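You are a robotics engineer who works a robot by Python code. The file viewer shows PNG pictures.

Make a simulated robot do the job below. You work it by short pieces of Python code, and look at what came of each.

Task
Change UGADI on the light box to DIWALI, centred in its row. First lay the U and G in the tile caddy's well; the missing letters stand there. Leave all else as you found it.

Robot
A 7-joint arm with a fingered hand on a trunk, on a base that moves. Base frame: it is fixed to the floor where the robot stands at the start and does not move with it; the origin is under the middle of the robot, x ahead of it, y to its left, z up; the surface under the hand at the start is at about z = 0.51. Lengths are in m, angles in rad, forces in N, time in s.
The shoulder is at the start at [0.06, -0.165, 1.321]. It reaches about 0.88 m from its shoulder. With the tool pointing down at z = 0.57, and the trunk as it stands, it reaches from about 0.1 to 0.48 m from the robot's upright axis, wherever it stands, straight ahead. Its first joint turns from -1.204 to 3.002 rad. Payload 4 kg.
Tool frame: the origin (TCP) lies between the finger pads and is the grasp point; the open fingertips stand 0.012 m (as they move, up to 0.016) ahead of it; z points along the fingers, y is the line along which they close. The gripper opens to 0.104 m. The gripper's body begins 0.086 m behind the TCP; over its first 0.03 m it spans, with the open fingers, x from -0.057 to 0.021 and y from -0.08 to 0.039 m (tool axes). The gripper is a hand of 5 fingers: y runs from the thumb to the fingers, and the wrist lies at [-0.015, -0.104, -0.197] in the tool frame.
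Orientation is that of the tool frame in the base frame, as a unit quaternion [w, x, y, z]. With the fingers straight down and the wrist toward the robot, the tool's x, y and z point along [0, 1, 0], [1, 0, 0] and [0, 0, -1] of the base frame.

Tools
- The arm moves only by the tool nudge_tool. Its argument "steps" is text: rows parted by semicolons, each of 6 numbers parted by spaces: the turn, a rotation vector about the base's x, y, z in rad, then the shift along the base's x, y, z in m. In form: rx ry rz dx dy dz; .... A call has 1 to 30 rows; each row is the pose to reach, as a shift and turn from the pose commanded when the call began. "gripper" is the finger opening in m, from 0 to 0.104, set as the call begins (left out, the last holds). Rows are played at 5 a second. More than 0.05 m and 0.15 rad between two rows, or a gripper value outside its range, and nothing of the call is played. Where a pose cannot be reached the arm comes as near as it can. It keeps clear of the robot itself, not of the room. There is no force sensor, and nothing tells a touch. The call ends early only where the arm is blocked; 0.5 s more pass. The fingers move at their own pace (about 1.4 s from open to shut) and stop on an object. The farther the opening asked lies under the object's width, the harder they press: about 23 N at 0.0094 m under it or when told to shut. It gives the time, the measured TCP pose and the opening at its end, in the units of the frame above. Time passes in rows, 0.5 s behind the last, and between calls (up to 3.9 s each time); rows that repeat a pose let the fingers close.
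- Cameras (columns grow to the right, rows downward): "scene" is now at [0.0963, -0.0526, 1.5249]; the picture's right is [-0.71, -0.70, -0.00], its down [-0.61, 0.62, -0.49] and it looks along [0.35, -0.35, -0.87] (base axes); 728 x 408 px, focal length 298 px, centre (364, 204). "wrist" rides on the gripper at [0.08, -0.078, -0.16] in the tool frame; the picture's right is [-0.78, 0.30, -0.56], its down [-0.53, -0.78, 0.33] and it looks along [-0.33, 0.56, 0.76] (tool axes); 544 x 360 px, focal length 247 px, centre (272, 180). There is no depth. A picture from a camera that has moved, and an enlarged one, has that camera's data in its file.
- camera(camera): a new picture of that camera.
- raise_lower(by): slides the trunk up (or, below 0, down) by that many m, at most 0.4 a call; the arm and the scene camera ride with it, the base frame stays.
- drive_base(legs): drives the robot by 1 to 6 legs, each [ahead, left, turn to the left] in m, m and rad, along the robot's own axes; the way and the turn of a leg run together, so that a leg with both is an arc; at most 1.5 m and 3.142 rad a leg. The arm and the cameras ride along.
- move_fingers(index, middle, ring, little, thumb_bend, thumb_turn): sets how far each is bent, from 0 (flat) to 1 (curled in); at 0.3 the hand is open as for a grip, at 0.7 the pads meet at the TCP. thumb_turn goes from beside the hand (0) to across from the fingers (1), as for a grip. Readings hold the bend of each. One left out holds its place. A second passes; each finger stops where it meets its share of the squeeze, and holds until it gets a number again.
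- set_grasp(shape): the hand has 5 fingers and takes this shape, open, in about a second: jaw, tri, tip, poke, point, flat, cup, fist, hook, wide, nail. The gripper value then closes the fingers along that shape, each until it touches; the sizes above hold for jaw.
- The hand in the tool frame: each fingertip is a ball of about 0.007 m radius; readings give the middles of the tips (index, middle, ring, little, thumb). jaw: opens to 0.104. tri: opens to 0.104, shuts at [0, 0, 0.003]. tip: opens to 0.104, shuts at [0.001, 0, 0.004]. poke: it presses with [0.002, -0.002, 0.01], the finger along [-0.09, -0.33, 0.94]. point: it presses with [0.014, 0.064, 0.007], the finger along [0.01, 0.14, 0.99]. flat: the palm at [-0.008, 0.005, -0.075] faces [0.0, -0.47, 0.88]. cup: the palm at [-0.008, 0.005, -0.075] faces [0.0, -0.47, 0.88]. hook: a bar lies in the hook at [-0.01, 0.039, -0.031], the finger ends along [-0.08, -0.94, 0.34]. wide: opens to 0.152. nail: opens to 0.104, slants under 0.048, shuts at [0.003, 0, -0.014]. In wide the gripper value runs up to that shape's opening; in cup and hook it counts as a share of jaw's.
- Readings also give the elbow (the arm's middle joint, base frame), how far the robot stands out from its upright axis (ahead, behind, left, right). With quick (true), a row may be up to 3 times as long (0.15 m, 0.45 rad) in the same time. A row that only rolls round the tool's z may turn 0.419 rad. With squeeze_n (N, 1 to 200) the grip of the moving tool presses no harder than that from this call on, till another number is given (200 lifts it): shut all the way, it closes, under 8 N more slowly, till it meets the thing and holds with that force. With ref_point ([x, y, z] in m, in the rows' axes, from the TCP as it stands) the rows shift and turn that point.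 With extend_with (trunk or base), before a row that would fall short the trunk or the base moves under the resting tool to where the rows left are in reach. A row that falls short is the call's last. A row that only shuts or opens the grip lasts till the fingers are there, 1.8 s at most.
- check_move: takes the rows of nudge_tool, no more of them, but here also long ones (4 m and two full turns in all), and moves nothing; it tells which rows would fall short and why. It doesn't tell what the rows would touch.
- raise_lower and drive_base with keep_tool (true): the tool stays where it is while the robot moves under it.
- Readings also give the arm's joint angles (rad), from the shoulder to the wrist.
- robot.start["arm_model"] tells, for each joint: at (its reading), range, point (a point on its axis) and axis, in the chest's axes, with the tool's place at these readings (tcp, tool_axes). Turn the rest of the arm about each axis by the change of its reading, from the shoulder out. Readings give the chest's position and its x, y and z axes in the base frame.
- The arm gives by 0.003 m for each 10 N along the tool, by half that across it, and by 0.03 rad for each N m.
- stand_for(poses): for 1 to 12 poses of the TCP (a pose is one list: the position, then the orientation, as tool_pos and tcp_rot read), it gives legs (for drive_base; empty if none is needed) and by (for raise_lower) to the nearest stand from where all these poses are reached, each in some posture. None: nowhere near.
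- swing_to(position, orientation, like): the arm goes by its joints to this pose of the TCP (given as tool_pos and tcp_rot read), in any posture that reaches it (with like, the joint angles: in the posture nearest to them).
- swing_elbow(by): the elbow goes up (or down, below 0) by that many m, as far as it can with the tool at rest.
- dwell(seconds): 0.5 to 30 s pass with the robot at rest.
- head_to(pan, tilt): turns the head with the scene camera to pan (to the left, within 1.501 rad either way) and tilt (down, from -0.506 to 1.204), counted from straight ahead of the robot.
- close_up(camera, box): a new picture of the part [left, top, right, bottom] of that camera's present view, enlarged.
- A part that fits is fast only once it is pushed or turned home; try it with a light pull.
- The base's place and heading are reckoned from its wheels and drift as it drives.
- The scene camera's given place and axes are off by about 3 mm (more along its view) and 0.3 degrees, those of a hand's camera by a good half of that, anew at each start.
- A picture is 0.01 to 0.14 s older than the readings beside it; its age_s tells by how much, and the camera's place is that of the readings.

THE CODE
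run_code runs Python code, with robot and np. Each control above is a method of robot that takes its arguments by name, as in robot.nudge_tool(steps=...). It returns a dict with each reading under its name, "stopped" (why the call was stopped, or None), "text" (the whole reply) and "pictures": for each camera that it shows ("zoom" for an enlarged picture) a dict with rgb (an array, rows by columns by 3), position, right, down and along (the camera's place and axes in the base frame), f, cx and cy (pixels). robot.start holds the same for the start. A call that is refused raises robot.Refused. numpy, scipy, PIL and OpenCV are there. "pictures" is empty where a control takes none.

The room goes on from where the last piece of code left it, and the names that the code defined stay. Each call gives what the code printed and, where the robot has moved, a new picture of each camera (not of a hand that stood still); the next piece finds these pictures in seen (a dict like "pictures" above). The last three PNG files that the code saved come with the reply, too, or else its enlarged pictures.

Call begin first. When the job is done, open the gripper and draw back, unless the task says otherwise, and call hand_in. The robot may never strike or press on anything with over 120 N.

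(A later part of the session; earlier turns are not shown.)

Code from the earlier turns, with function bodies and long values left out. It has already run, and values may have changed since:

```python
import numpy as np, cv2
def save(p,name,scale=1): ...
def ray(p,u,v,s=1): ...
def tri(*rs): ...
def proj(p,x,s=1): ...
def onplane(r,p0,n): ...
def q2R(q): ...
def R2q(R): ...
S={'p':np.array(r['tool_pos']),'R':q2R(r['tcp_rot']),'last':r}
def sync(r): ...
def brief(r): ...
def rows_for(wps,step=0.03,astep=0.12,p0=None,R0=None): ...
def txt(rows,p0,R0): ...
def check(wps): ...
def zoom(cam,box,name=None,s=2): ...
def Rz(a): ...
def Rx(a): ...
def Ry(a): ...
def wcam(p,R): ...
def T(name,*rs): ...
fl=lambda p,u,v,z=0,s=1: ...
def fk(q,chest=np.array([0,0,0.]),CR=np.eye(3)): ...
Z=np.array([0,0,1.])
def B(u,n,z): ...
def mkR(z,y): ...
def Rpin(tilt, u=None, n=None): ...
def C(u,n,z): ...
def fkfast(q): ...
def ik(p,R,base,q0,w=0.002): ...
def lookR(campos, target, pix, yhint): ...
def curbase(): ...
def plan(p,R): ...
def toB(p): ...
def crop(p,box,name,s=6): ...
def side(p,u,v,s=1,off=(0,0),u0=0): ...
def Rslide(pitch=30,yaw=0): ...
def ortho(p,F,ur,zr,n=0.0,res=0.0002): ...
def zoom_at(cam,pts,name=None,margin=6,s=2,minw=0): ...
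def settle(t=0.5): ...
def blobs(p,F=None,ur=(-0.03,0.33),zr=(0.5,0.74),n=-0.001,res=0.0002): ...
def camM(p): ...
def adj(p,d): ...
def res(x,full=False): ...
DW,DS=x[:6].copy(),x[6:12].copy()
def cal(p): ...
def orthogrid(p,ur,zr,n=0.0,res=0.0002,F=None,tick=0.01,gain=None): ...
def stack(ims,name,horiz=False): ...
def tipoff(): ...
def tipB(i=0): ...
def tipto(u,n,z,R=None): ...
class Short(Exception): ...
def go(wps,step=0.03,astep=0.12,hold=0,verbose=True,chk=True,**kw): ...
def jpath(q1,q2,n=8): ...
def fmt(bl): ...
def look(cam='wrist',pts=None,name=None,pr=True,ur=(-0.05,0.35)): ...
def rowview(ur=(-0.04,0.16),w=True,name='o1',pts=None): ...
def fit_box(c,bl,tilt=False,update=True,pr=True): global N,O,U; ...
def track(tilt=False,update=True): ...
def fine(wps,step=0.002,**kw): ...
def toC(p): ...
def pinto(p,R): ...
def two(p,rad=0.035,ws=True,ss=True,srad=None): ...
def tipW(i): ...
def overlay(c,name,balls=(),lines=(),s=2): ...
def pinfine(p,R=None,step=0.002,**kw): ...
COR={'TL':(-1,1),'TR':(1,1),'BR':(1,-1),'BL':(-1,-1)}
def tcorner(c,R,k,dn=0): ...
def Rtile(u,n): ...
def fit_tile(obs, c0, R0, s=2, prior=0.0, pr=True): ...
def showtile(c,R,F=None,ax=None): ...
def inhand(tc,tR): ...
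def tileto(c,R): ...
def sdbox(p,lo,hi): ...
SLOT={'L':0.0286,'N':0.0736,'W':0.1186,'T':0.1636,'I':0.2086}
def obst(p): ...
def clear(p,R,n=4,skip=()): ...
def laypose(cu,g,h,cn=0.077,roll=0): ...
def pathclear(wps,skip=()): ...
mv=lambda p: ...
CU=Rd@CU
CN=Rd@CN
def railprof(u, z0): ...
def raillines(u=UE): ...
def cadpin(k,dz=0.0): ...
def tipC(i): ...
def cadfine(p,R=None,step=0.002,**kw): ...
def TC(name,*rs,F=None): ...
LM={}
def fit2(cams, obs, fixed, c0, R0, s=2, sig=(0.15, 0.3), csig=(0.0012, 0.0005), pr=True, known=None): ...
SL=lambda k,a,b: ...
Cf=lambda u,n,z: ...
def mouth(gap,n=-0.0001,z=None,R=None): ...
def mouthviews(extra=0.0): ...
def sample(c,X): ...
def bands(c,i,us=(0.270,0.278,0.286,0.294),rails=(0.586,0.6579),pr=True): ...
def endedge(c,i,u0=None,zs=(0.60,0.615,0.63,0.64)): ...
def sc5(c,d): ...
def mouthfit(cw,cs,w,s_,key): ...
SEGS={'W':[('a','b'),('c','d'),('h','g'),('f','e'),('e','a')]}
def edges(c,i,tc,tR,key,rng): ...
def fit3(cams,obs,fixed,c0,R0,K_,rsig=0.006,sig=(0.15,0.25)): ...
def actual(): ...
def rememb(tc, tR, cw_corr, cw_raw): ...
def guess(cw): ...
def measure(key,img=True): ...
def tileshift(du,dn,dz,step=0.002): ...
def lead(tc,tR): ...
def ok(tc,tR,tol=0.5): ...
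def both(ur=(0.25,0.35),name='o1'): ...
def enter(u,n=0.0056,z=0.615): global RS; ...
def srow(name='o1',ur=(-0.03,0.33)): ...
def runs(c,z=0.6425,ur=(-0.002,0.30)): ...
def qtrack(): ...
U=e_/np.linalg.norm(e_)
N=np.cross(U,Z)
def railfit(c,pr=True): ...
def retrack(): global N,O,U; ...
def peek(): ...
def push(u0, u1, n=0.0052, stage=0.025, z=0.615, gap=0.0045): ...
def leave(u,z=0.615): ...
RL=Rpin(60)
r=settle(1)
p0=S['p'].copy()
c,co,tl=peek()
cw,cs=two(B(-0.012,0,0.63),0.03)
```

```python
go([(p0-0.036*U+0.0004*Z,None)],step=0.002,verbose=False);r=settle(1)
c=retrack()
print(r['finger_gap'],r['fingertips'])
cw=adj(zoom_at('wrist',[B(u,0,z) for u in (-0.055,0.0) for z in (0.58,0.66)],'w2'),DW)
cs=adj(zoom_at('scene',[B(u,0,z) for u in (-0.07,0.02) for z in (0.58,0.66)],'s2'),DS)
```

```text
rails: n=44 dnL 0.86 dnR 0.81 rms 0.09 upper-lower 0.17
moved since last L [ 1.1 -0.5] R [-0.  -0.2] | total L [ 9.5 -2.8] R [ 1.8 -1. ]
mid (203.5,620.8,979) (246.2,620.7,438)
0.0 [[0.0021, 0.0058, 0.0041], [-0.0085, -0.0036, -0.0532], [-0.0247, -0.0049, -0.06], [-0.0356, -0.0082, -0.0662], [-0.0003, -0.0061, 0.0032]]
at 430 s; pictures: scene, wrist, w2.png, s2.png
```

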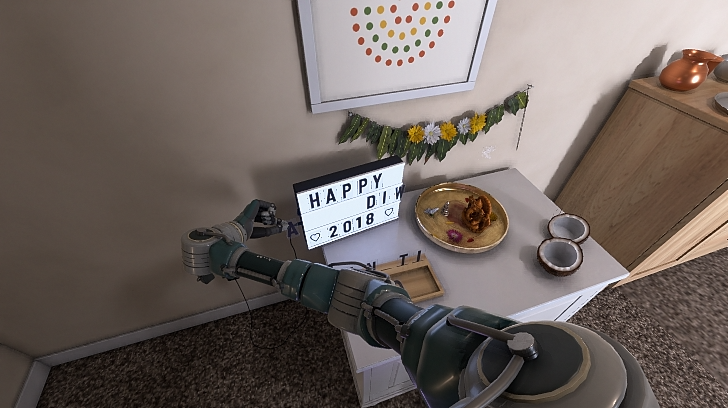

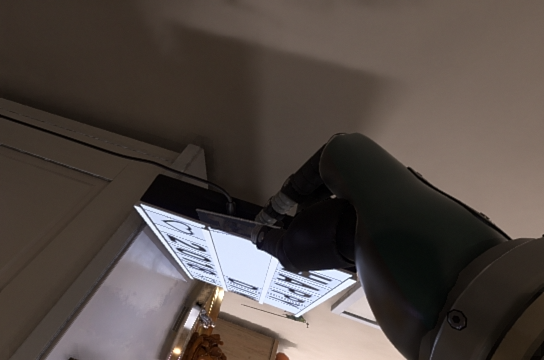

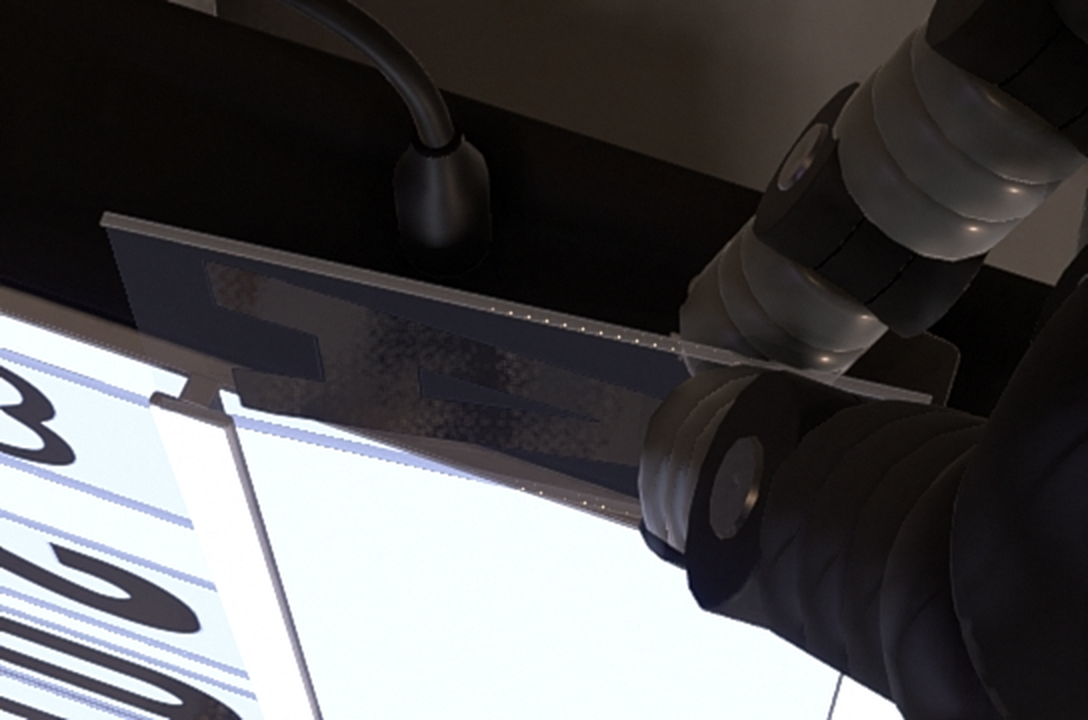

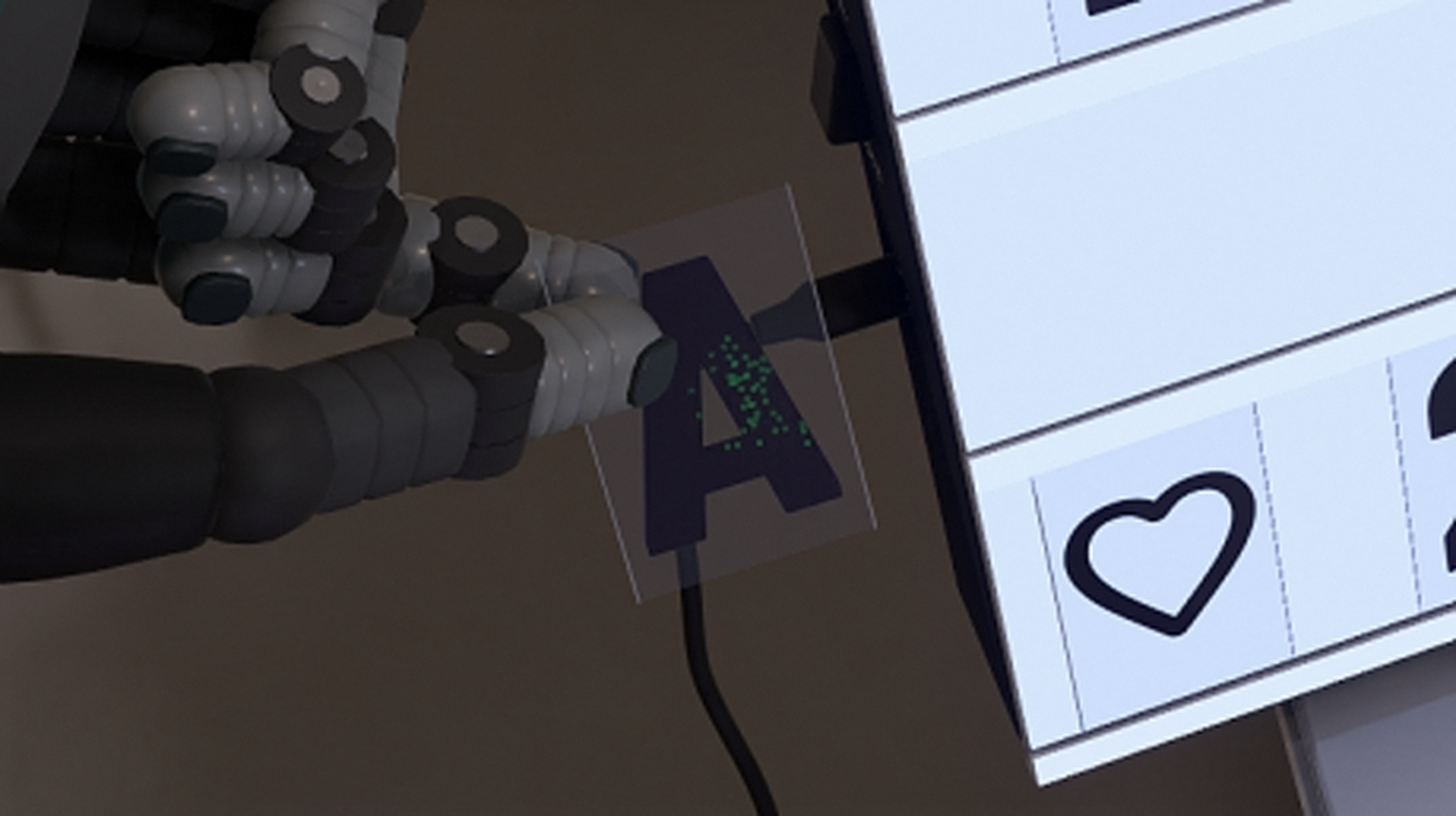

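```python
obs=[(0,'BL',(104,218)),(0,'TL',(932,398)),(0,('BR','TR'),(300,435)),(0,('BR','TR'),(600,508)),(1,'TL',(537,262)),(1,'TR',(789,185)),(1,'BR',(876,527)),(1,'BL',(639,602)),
 (1,'a',(643,274)),(1,'b',(707,254)),(1,'c',(843,494)),(1,'d',(789,513)),(1,'e',(705,540)),(1,'f',(648,557))]
tc,tR,cc,LM['A']=fit2([cw,cs],obs,[],B(-0.033,0,0.62),Rtile(U,N))
showtile(tc,tR);print({k:(np.array(v)*1000).round(1) for k,v in LM['A'].items()})
rememb(tc,tR,cc[0],None)
inhand(tc,tR)
for i in (0,4): print('tip on tile',tR.T@(tipW(i)-tc)*1000)
def slotpose(h,roll=0,du=0,dn=0):
    R=Rtile(CU,CN)@Ry(np.radians(roll));low=min(tcorner(np.zeros(3),R,k)[2] for k in COR)
    return C(SLOT['W']+0.0002+du,0.0192+dn,0.5276+h-low),R
for h in (0.01,0,-0.005,-0.008,-0.012):
    p,R=tileto(*slotpose(h));print(h,clear(p,R,5))
plan(p,R)
```

```text
chi [ 0.1 -0.7 -0.2  1.  -1.4  1.8 -0.3 -1.1 -0.7  0.5  0.4  0.6  0.5 -0.1
 -0.  -0.  -0.  -0.  -0.  -0.  -0.  -0.  -0.  -0.  -0.   0. ]
cam corr [-0.5  0.2  0.   0.5 -0.4  1.5 -0.1 -0.1 -0.   0.  -0.   0. ] sd mm [0.94 0.63 1.03] deg [0.25 0.21 0.29]
  TL [-48.7  -1.2 652.8]  TR [-14.4   0.1 653.1]  BR [-14.1   7.2 586.8]  BL [-48.4   5.8 586.5]
  rot about u,n,z deg [-6.05  0.42 -2.3 ]
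{'TL': array([-17.2,  33.3]), 'TR': array([17.2, 33.3]), 'BR': array([ 17.2, -33.3]), 'BL': array([-17.2, -33.3]), 'a': array([-4.3, 25.5]), 'b': array([ 4.5, 25.7]), 'c': array([ 13.8, -24.9]), 'd': array([  5.9, -25.3]), 'e': array([ -6.2, -25.5]), 'f': array([-14.4, -25.4])}
in hand [ 0.0119 -0.0026  0.0259] 
 [[-0.5077  0.0688 -0.8588]
 [-0.0438  0.9934  0.1055]
 [ 0.8604  0.0912 -0.5013]]
tip on tile [-14.028    6.6908  18.8534]
tip on tile [-13.0761  -5.379   20.1162]
0.01 [(8.3, 'iTip', 'tileN'), (10.3, 'tTip', 'tileN'), (11.5, 'iDIP', 'tileN'), (14.3, 'tIP', 'tileN'), (23.3, 'mPIP', 'tileN')]
0 [(4.9, 'iDIP', 'tileN'), (6.2, 'iTip', 'tileN'), (7.9, 'tTip', 'tileN'), (11.2, 'tIP', 'tileN'), (13.4, 'mPIP', 'tileN')]
-0.005 [(3.3, 'iDIP', 'tileN'), (6.2, 'iTip', 'tileN'), (7.9, 'tTip', 'tileN'), (8.5, 'mPIP', 'tileN'), (11.0, 'tIP', 'tileN')]
-0.008 [(3.2, 'iDIP', 'tileN'), (5.6, 'mPIP', 'tileN'), (6.2, 'iTip', 'tileN'), (7.9, 'tTip', 'tileN'), (11.0, 'tIP', 'tileN')]
-0.012 [(1.7, 'mPIP', 'tileN'), (3.2, 'iDIP', 'tileN'), (6.2, 'iTip', 'tileN'), (7.9, 'tTip', 'tileN'), (10.9, 'iPIP', 'tileN')]
ik [ 0.12  0.63 -0.66  1.77 -0.62 -1.77  0.6 ] 0.0 elb [ 0.104 -0.489  0.721] wr [ 0.364 -0.307  0.673]
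at 430 s; pictures: none, as the robot has not moved
```

```python
c_,R_=slotpose(0.075)
wps=[(S['p']-0.012*U+0.03*N+0.01*Z,None),(B(-0.03,0.10,0.665),None),tileto(c_,R_),tileto(*slotpose(0.05))]
if pathclear(wps)>8:
    go(wps,step=0.008,astep=0.04);settle()
    def slotviews():
        pts=[C(SLOT['W']+u,0.019,z) for u in (-0.022,0.022) for z in (0.522,S['p'][2]+0.012)]
        cw=adj(zoom_at('wrist',pts,'w1',margin=4),DW)
        cs=adj(zoom_at('scene',pts,'s1'),DS)
        px=proj(cs,C(SLOT['W'],0.019,0.555));x0=int(px[0])-110;y0=int(px[1])-110
        crop(cs,(x0,y0,x0+220,y0+200),'s1',5);cs['off']=(x0,y0)
        return cw,cs
    cw,cs=slotviews();save(cs,'s0.png',2)
```

```text
path clear (42.1, 'iTip', 'tileN')
t 439.7 pos [0.4145, -0.4996, 0.6337] q [0.319, 0.726, 0.474, -0.382] gap 0.0 J [-0.009, 0.365, -0.272, 1.939, -0.873, -1.642, 0.19] elb [0.0695, -0.4168, 0.6769] stop None
  errB [-0.1238  0.8419 -0.6854] aerr 0.0056
at 440 s; pictures: scene, wrist, w1.png, s1.png, s0.png
```

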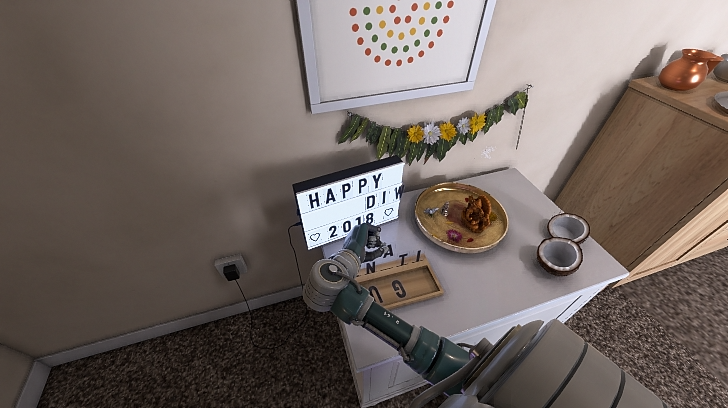

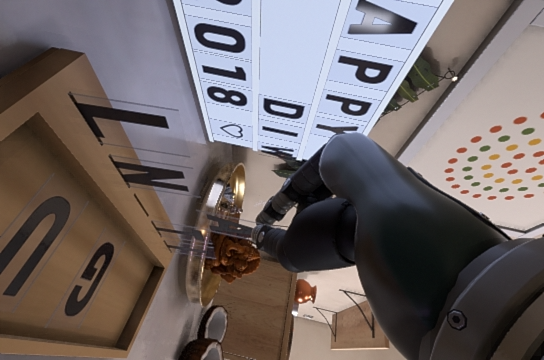

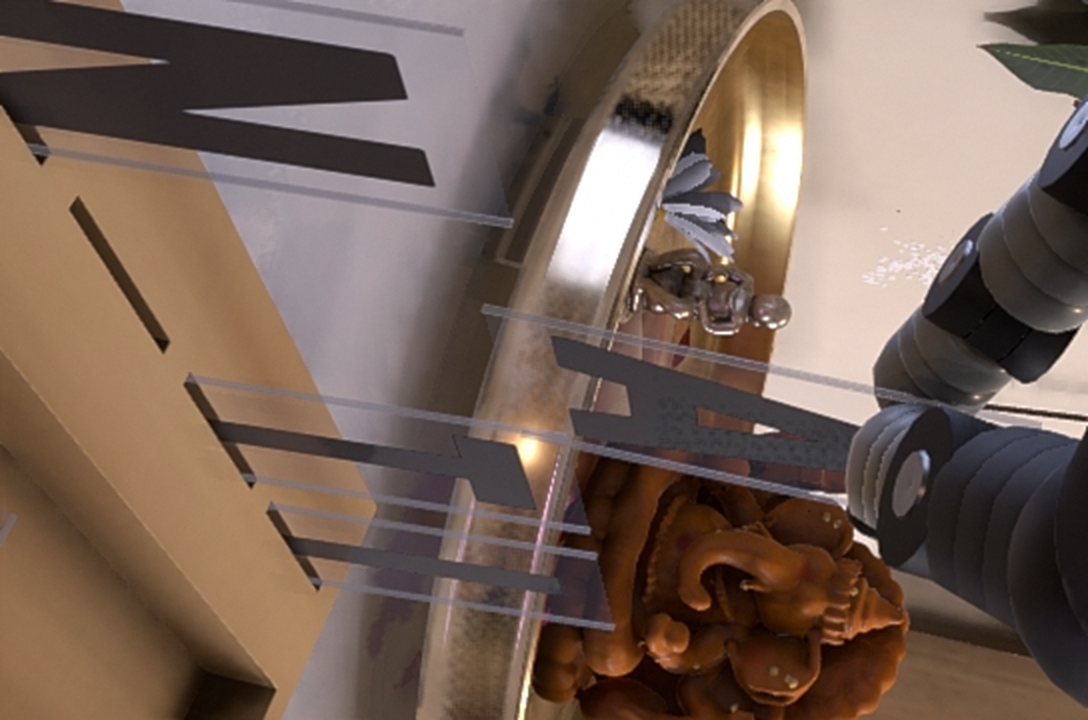

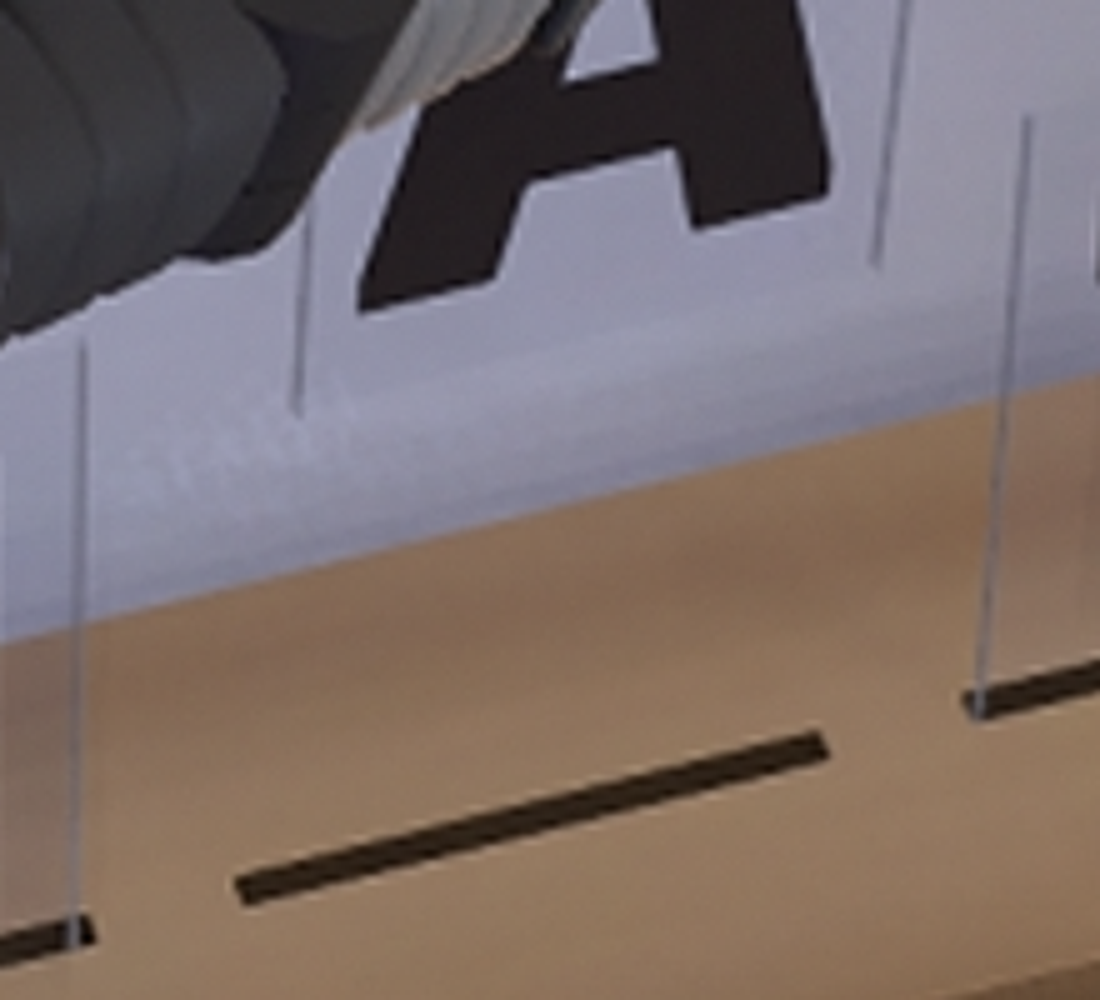

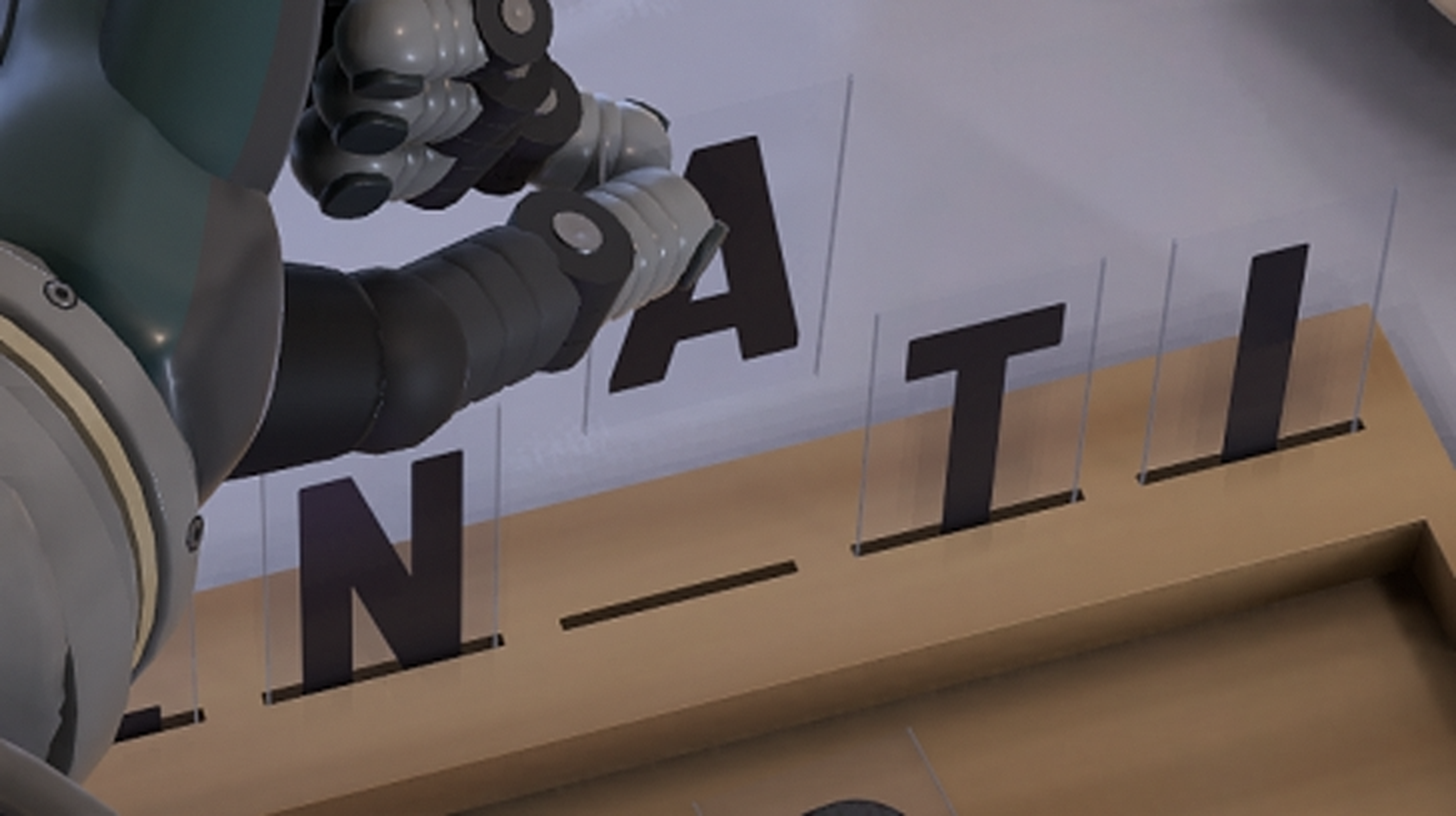

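```python
go([tileto(*slotpose(0.02))],step=0.004,verbose=False);go([tileto(*slotpose(0.007))],step=0.002);settle(1)
def slotviews(k='W'):
    pts=[C(SLOT[k]+u,0.019,z) for u in (-0.022,0.022) for z in (0.522,0.585)]
    cw=adj(zoom_at('wrist',pts,'w1',margin=4),DW)
    cs=adj(zoom_at('scene',pts,'s1'),DS)
    px=proj(cs,C(SLOT[k],0.019,0.555));x0=int(px[0])-110;y0=int(px[1])-130
    crop(cs,(x0,y0,x0+220,y0+200),'s1',5);cs['off']=(x0,y0)
    return cw,cs
cw,cs=slotviews()
```

```text
t 444.0 pos [0.4152, -0.4991, 0.5899] q [0.319, 0.725, 0.475, -0.383] gap 0.0 J [-0.031, 0.356, -0.297, 1.826, -0.89, -1.58, 0.307] elb [0.0612, -0.4141, 0.6771] stop None
  errB [-0.7774  0.2827 -1.4854] aerr 0.0076
at 445 s; pictures: scene, wrist, w1.png, s1.png
```

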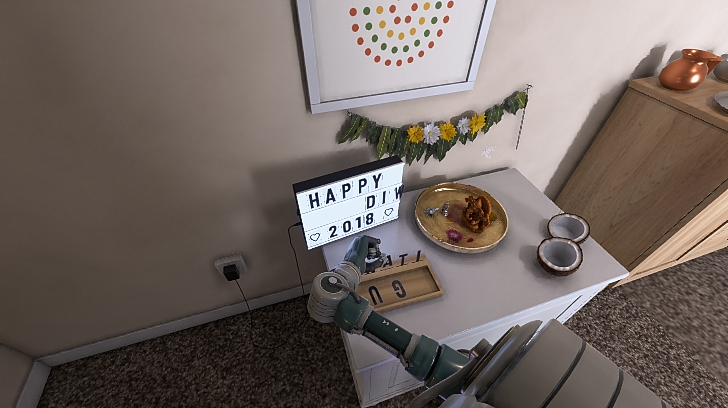

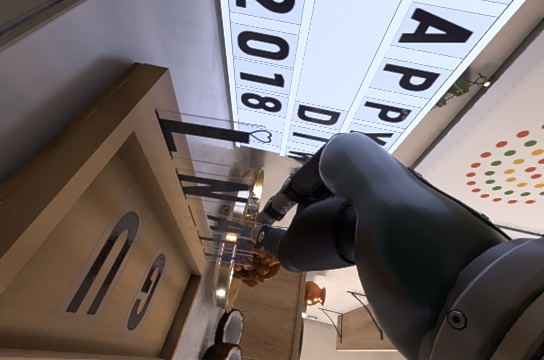

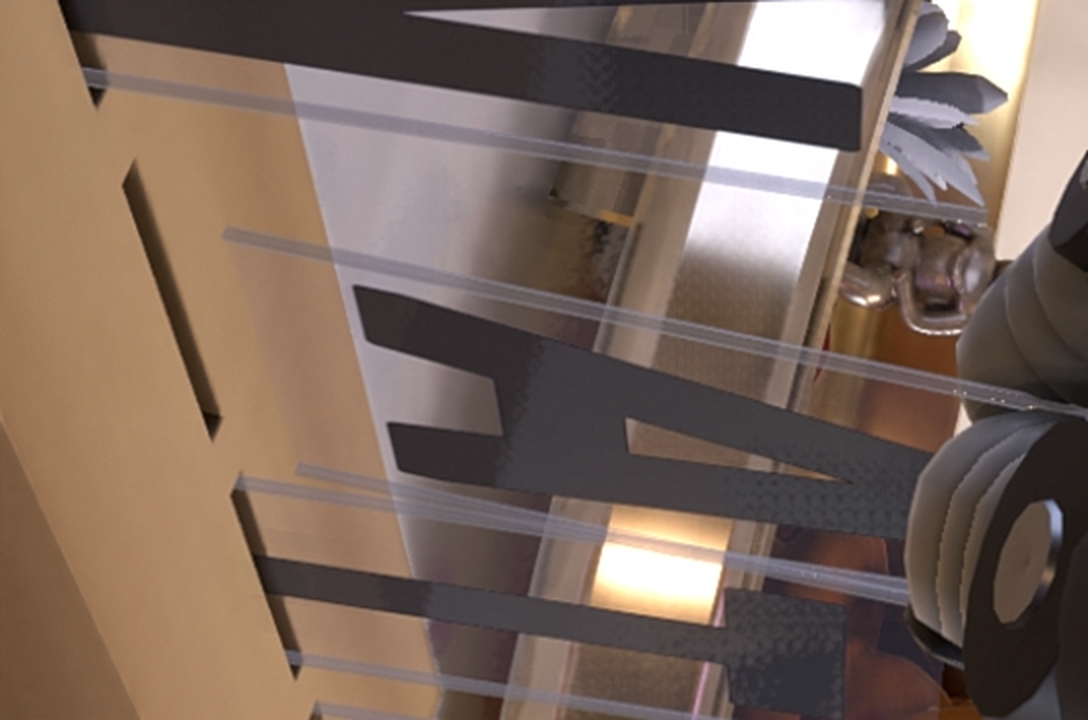

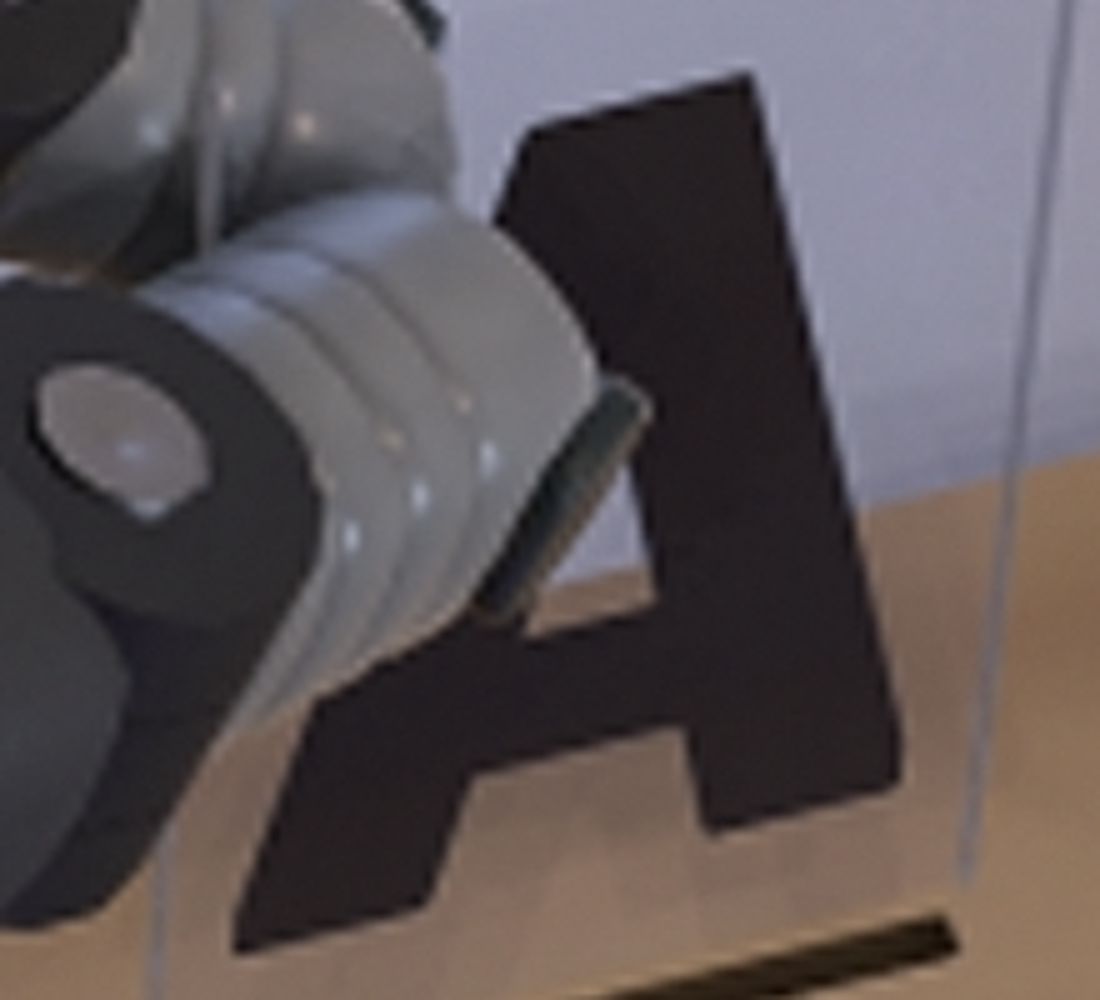

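```python
def slotcrop(cs,k='W'):
    px=proj(cs,C(SLOT[k],0.019,0.5276));x0=int(px[0])-90;y0=int(px[1])-80
    crop(cs,(x0,y0,x0+180,y0+120),'s1',7);cs['off']=(x0,y0);cs['sc']=7
def scx(c,d): return {k:((v[0]/c['sc']+c['off'][0])*2,(v[1]/c['sc']+c['off'][1])*2) for k,v in d.items()}
off5=cs['off'];slotcrop(cs)
```

```text
at 445 s; pictures: s1.png
```

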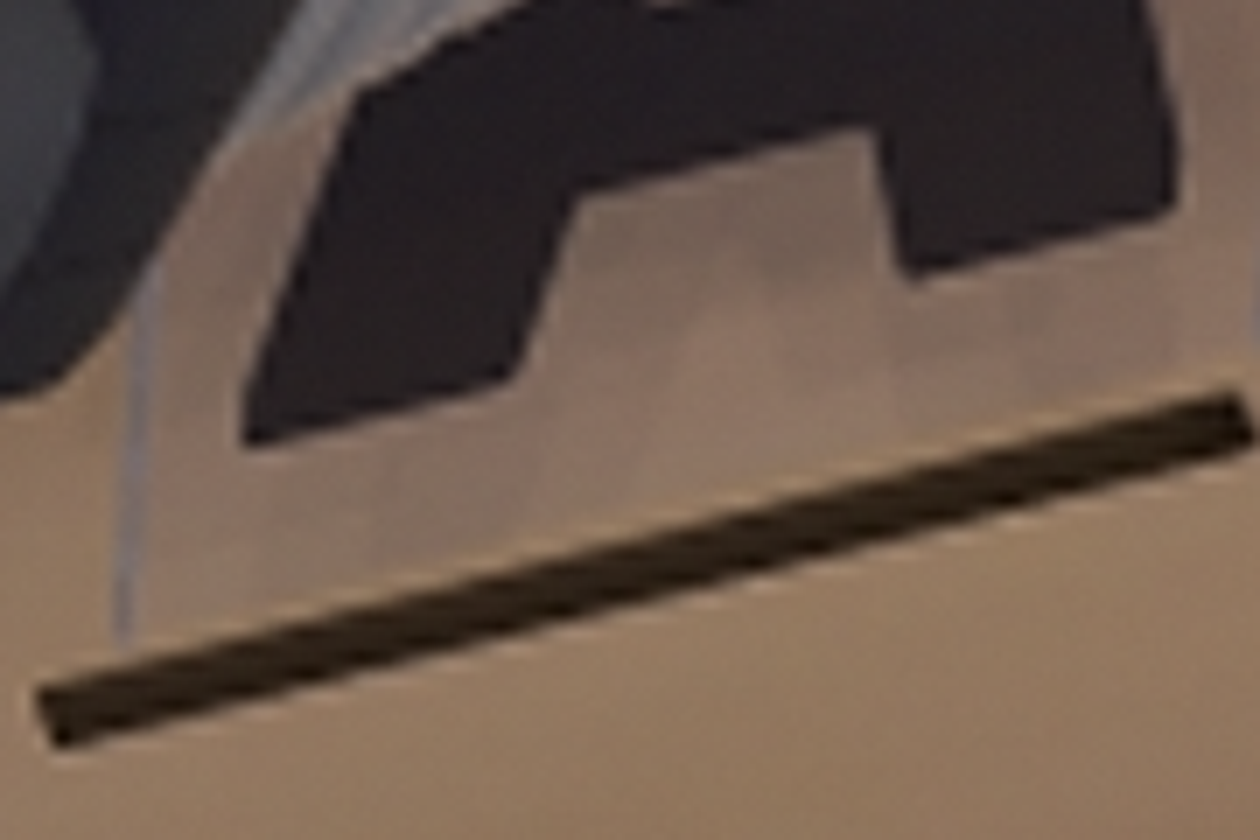

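```python
w={'BL':(225,233),'BR':(298,468),'f':(353,285),'e':(365,339),'d':(387,422),'c':(399,470)}
s_=scx(cs,{'BL':(123,643),'f':(241,450),'e':(516,379),'d':(908,281),'c':(1179,211)})
print(cs['off'],cs['sc'],off5)
s_.update(sc5({'off':off5},{'BR':(965,884),'a':(529,129),'b':(750,71)}))
sl=scx(cs,{(-1,-1):(35,687),(-1,1):(57,751),(1,-1):(1236,391),(1,1):(1257,447)})
fixed=[(0,SL('W',*k),v) for k,v in {(-1,-1):(135,160),(-1,1):(122,186),(1,-1):(222,417),(1,1):(213,442)}.items()]+[(1,SL('W',*k),v) for k,v in sl.items()]
obs=[(0,k,v) for k,v in w.items()]+[(1,k,v) for k,v in s_.items()]+[(0,('BL','TL'),(700,335)),(0,('BL','TL'),(1000,398))]
tc0,tR0=S['p']+S['R']@S['hc'],S['R']@S['hR']
showtile(tc0,tR0,toC,(CU,CN))
tc,tR,cc,K_=fit2([cw,cs],obs,fixed,tc0,tR0)
showtile(tc,tR,toC,(CU,CN)); print(K_)
print('slot',toC(SL('W',-1,-1))*1000,toC(SL('W',1,1))*1000)
overlay(cc[0],'o1',lines=[[tcorner(tc,tR,k) for k in ('TL','TR','BR','BL','TL')],[SL('W',*k) for k in ((-1,-1),(1,-1),(1,1),(-1,1),(-1,-1))]])
overlay(cc[1],'o2',lines=[[tcorner(tc,tR,k) for k in ('TL','TR','BR','BL','TL')],[SL('W',*k) for k in ((-1,-1),(1,-1),(1,1),(-1,1),(-1,-1))]])
```

```text
(249, 165) 7 (237, 38)
  TL [101.6  19.2 601.3]  TR [135.9  19.2 601.3]  BR [135.9  19.2 534.6]  BL [101.6  19.2 534.6]
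  rot about u,n,z deg [-0. -0. -0.]
chi [-0.2  0.2 -0.2 -0.2  0.  -0.3  0.   0.8  0.  -0.3  0.   0.3 -0.  -0.7
  0.3 -0.1 -0.7  0.6  0.3 -0.1 -0.2  0.2  0.  -0.5 -0.   0.   0.   0.
  0.3 -0.1  0.3 -0.3  0.4  0.   0.1  0.1 -0.7 -0.1  0.2  0.1  0.2 -0.4
 -0.2  0.3  0.   0.5]
cam corr [-0.   0.1  0.1 -0.5 -1.2  0.9 -0.1 -0.   0.   0.  -0.1  0. ] sd mm [0.16 0.34 0.16] deg [0.43 0.26 0.32]
  TL [102.2  20.2 601.1]  TR [136.5  19.8 601. ]  BR [136.4  20.8 534.3]  BL [102.1  21.2 534.4]
  rot about u,n,z deg [-0.87 -0.14  0.64]
{'TL': (-0.01715, 0.03335), 'TR': (0.01715, 0.03335), 'BR': (0.01715, -0.03335), 'BL': (-0.01715, -0.03335), 'a': array([-0.0046,  0.0254]), 'b': array([0.0042, 0.0256]), 'c': array([ 0.0139, -0.0255]), 'd': array([ 0.0059, -0.0255]), 'e': array([-0.006 , -0.0256]), 'f': array([-0.0139, -0.0255])}
slot [100.8  18.2 527.6] [136.8  20.2 527.6]
at 445 s; pictures: o1.png, o2.png
```

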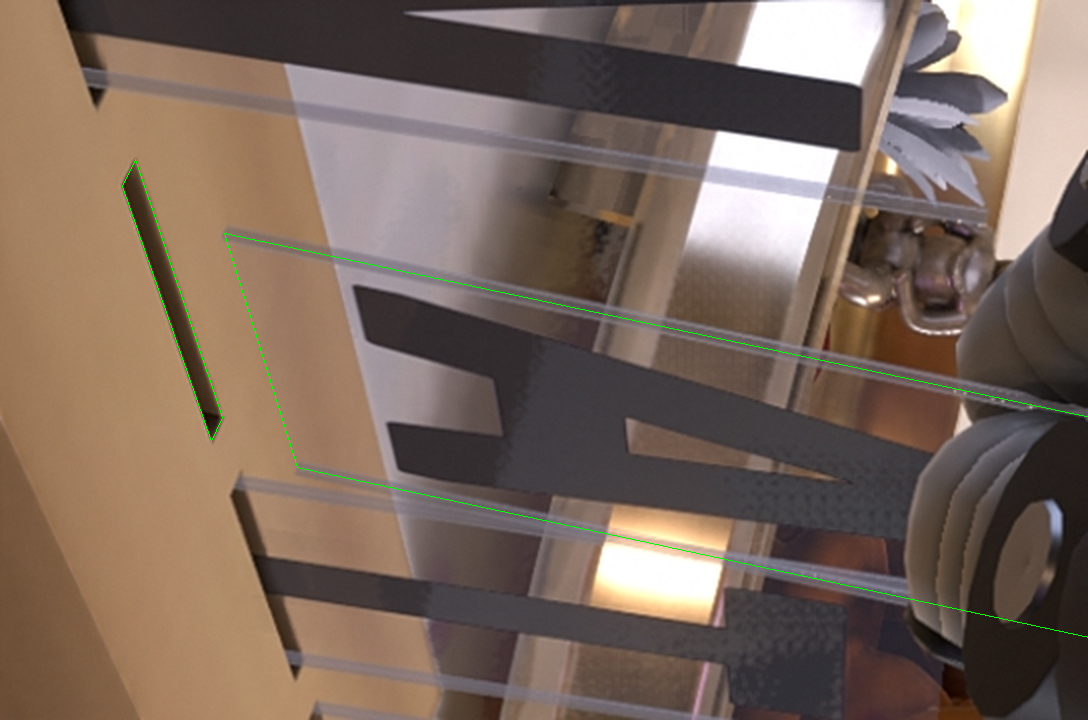

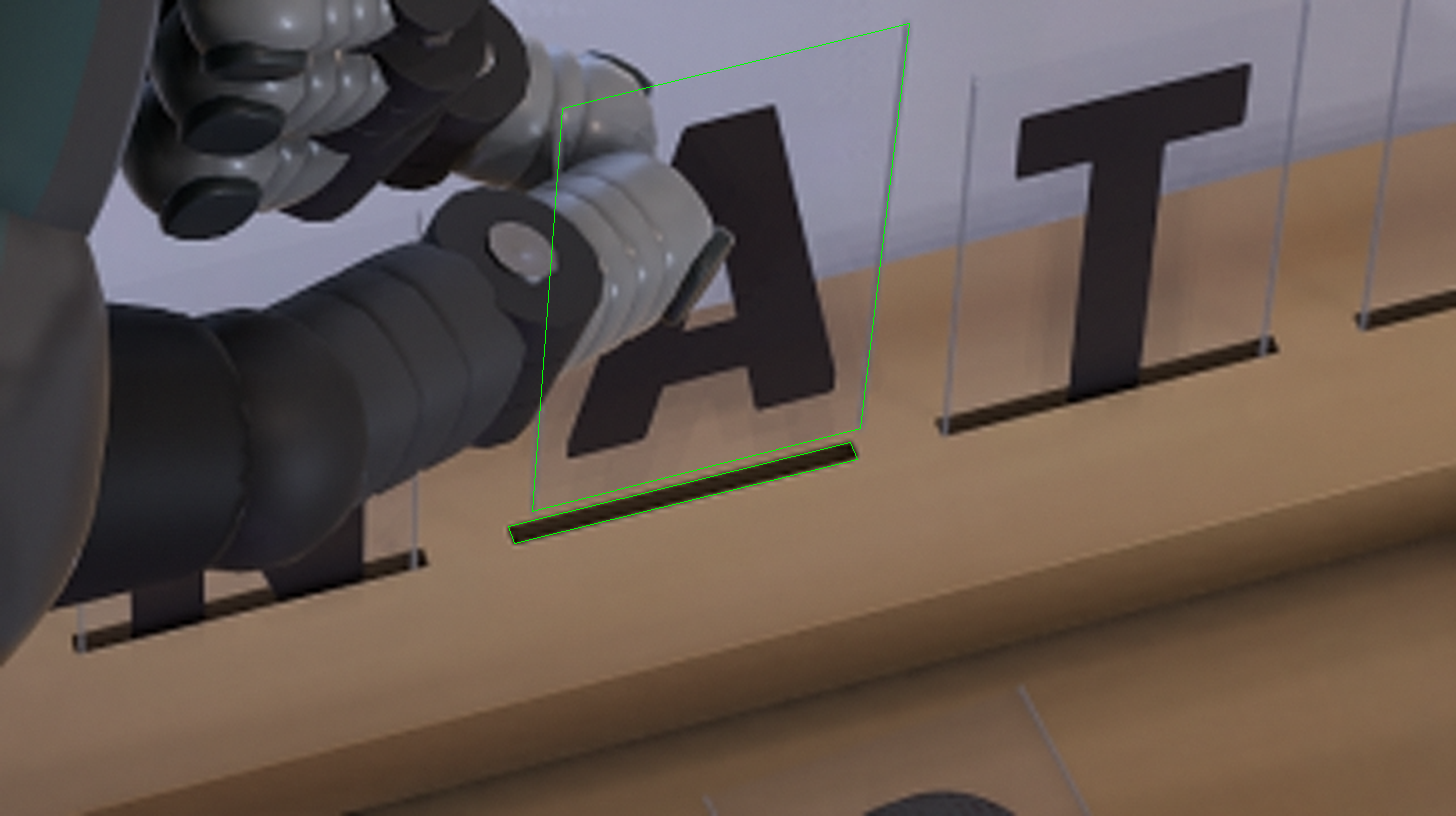

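```python
LM['A'].update({'a':np.array([-0.0044,0.0255]),'b':np.array([0.0044,0.0255]),'c':np.array([0.0139,-0.0255]),'d':np.array([0.0060,-0.0255]),'e':np.array([-0.0060,-0.0255]),'f':np.array([-0.0139,-0.0255])})
SEGS['A']=[('a','b'),('b','c'),('c','d'),('e','f'),('f','a')]
inhand(tc,tR);rememb(tc,tR,cc[0],None)
from scipy.ndimage import gaussian_filter1d
def slotedges(c,i,k='W',rng=0.0009,pr=False):
    out=[];offs=[]
    cs_=[SL(k,-1,-1),SL(k,1,-1),SL(k,1,1),SL(k,-1,1)];cen=np.mean(cs_,0)
    for j in range(4):
        a,b=cs_[j],cs_[(j+1)%4];d=(b-a)/np.linalg.norm(b-a);nrm=np.cross(d,Z);nrm*=np.sign(nrm@(a-cen))
        for t in ((0.5,) if j%2 else (0.1,0.35,0.65,0.9)):
            q=a+(b-a)*t;ts=np.arange(-rng,rng*1.6,0.00003)
            g=np.mean([sample(c,[q+e*d+x*nrm for x in ts]) for e in ((-0.0003,0,0.0003) if j%2 else (-0.001,0,0.001))],0)
            if np.isnan(g).any(): continue
            k0=np.argmin(g[:int(len(g)*0.6)]);lo=g[k0];hi=np.median(g[-8:])
            if hi-lo<30: continue
            kk=k0+np.argmax(g[k0:]>(lo+hi)/2);offs.append(round(float(ts[kk])*1000,2))
            out.append((i,[q-0.005*d,q+0.005*d],proj(c,q+ts[kk]*nrm,2)))
    if pr: print('slot',i,offs)
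    return out
def slotmeasure(key,k='W'):
    cw,cs=slotviews(k);tc,tR=guess(cw);cc=[cw,cs]
    fixed=slotedges(cw,0,k,pr=True)+slotedges(cs,1,k,pr=True)
    for rng in (0.003,0.0016):
        obs=edges(cc[0],0,tc,tR,key,rng)+edges(cc[1],1,tc,tR,key,rng)
        tc,tR,cc=fit3([cw,cs],obs,fixed,tc,tR,LM[key])
    showtile(tc,tR,toC,(CU,CN));S['tc'],S['tR'],S['ccams']=tc,tR,cc
    return tc,tR,cc
wp=tileto(*slotpose(0.002));print(clear(*wp))
go([wp],step=0.002,verbose=False);r=settle(0.8)
tc,tR,cc=slotmeasure('A')
L_=[[tcorner(tc,tR,k) for k in ('TL','TR','BR','BL','TL')]]
overlay(cc[0],'o1',lines=L_);slotcrop(cc[1])
```

```text
in hand [ 0.0117 -0.004   0.0263] 
 [[-0.5047  0.0876 -0.8588]
 [-0.033   0.9922  0.1206]
 [ 0.8627  0.0892 -0.4978]]
[(5.9, 'iTip', 'tileN'), (7.0, 'tTip', 'tileN'), (7.1, 'iDIP', 'tileN'), (10.2, 'tIP', 'tileN')]
slot 0 [0.96, 1.05, 1.08, 1.08]
slot 1 [-0.12, -0.09, -0.03, -0.03, 0.39, 0.09, 0.06, 0.15, 0.21, -0.03]
  nobs 10 12 14 chi rms 0.65 max 2.5
  nobs 10 11 14 chi rms 0.61 max 2.9
  TL [100.5  18.8 597.2]  TR [134.8  19.2 597.4]  BR [135.2  19.2 530.7]  BL [100.9  18.8 530.5]
  rot about u,n,z deg [-0.01  0.37 -0.54]
at 447 s; pictures: scene, wrist, w1.png, o1.png, s1.png
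```

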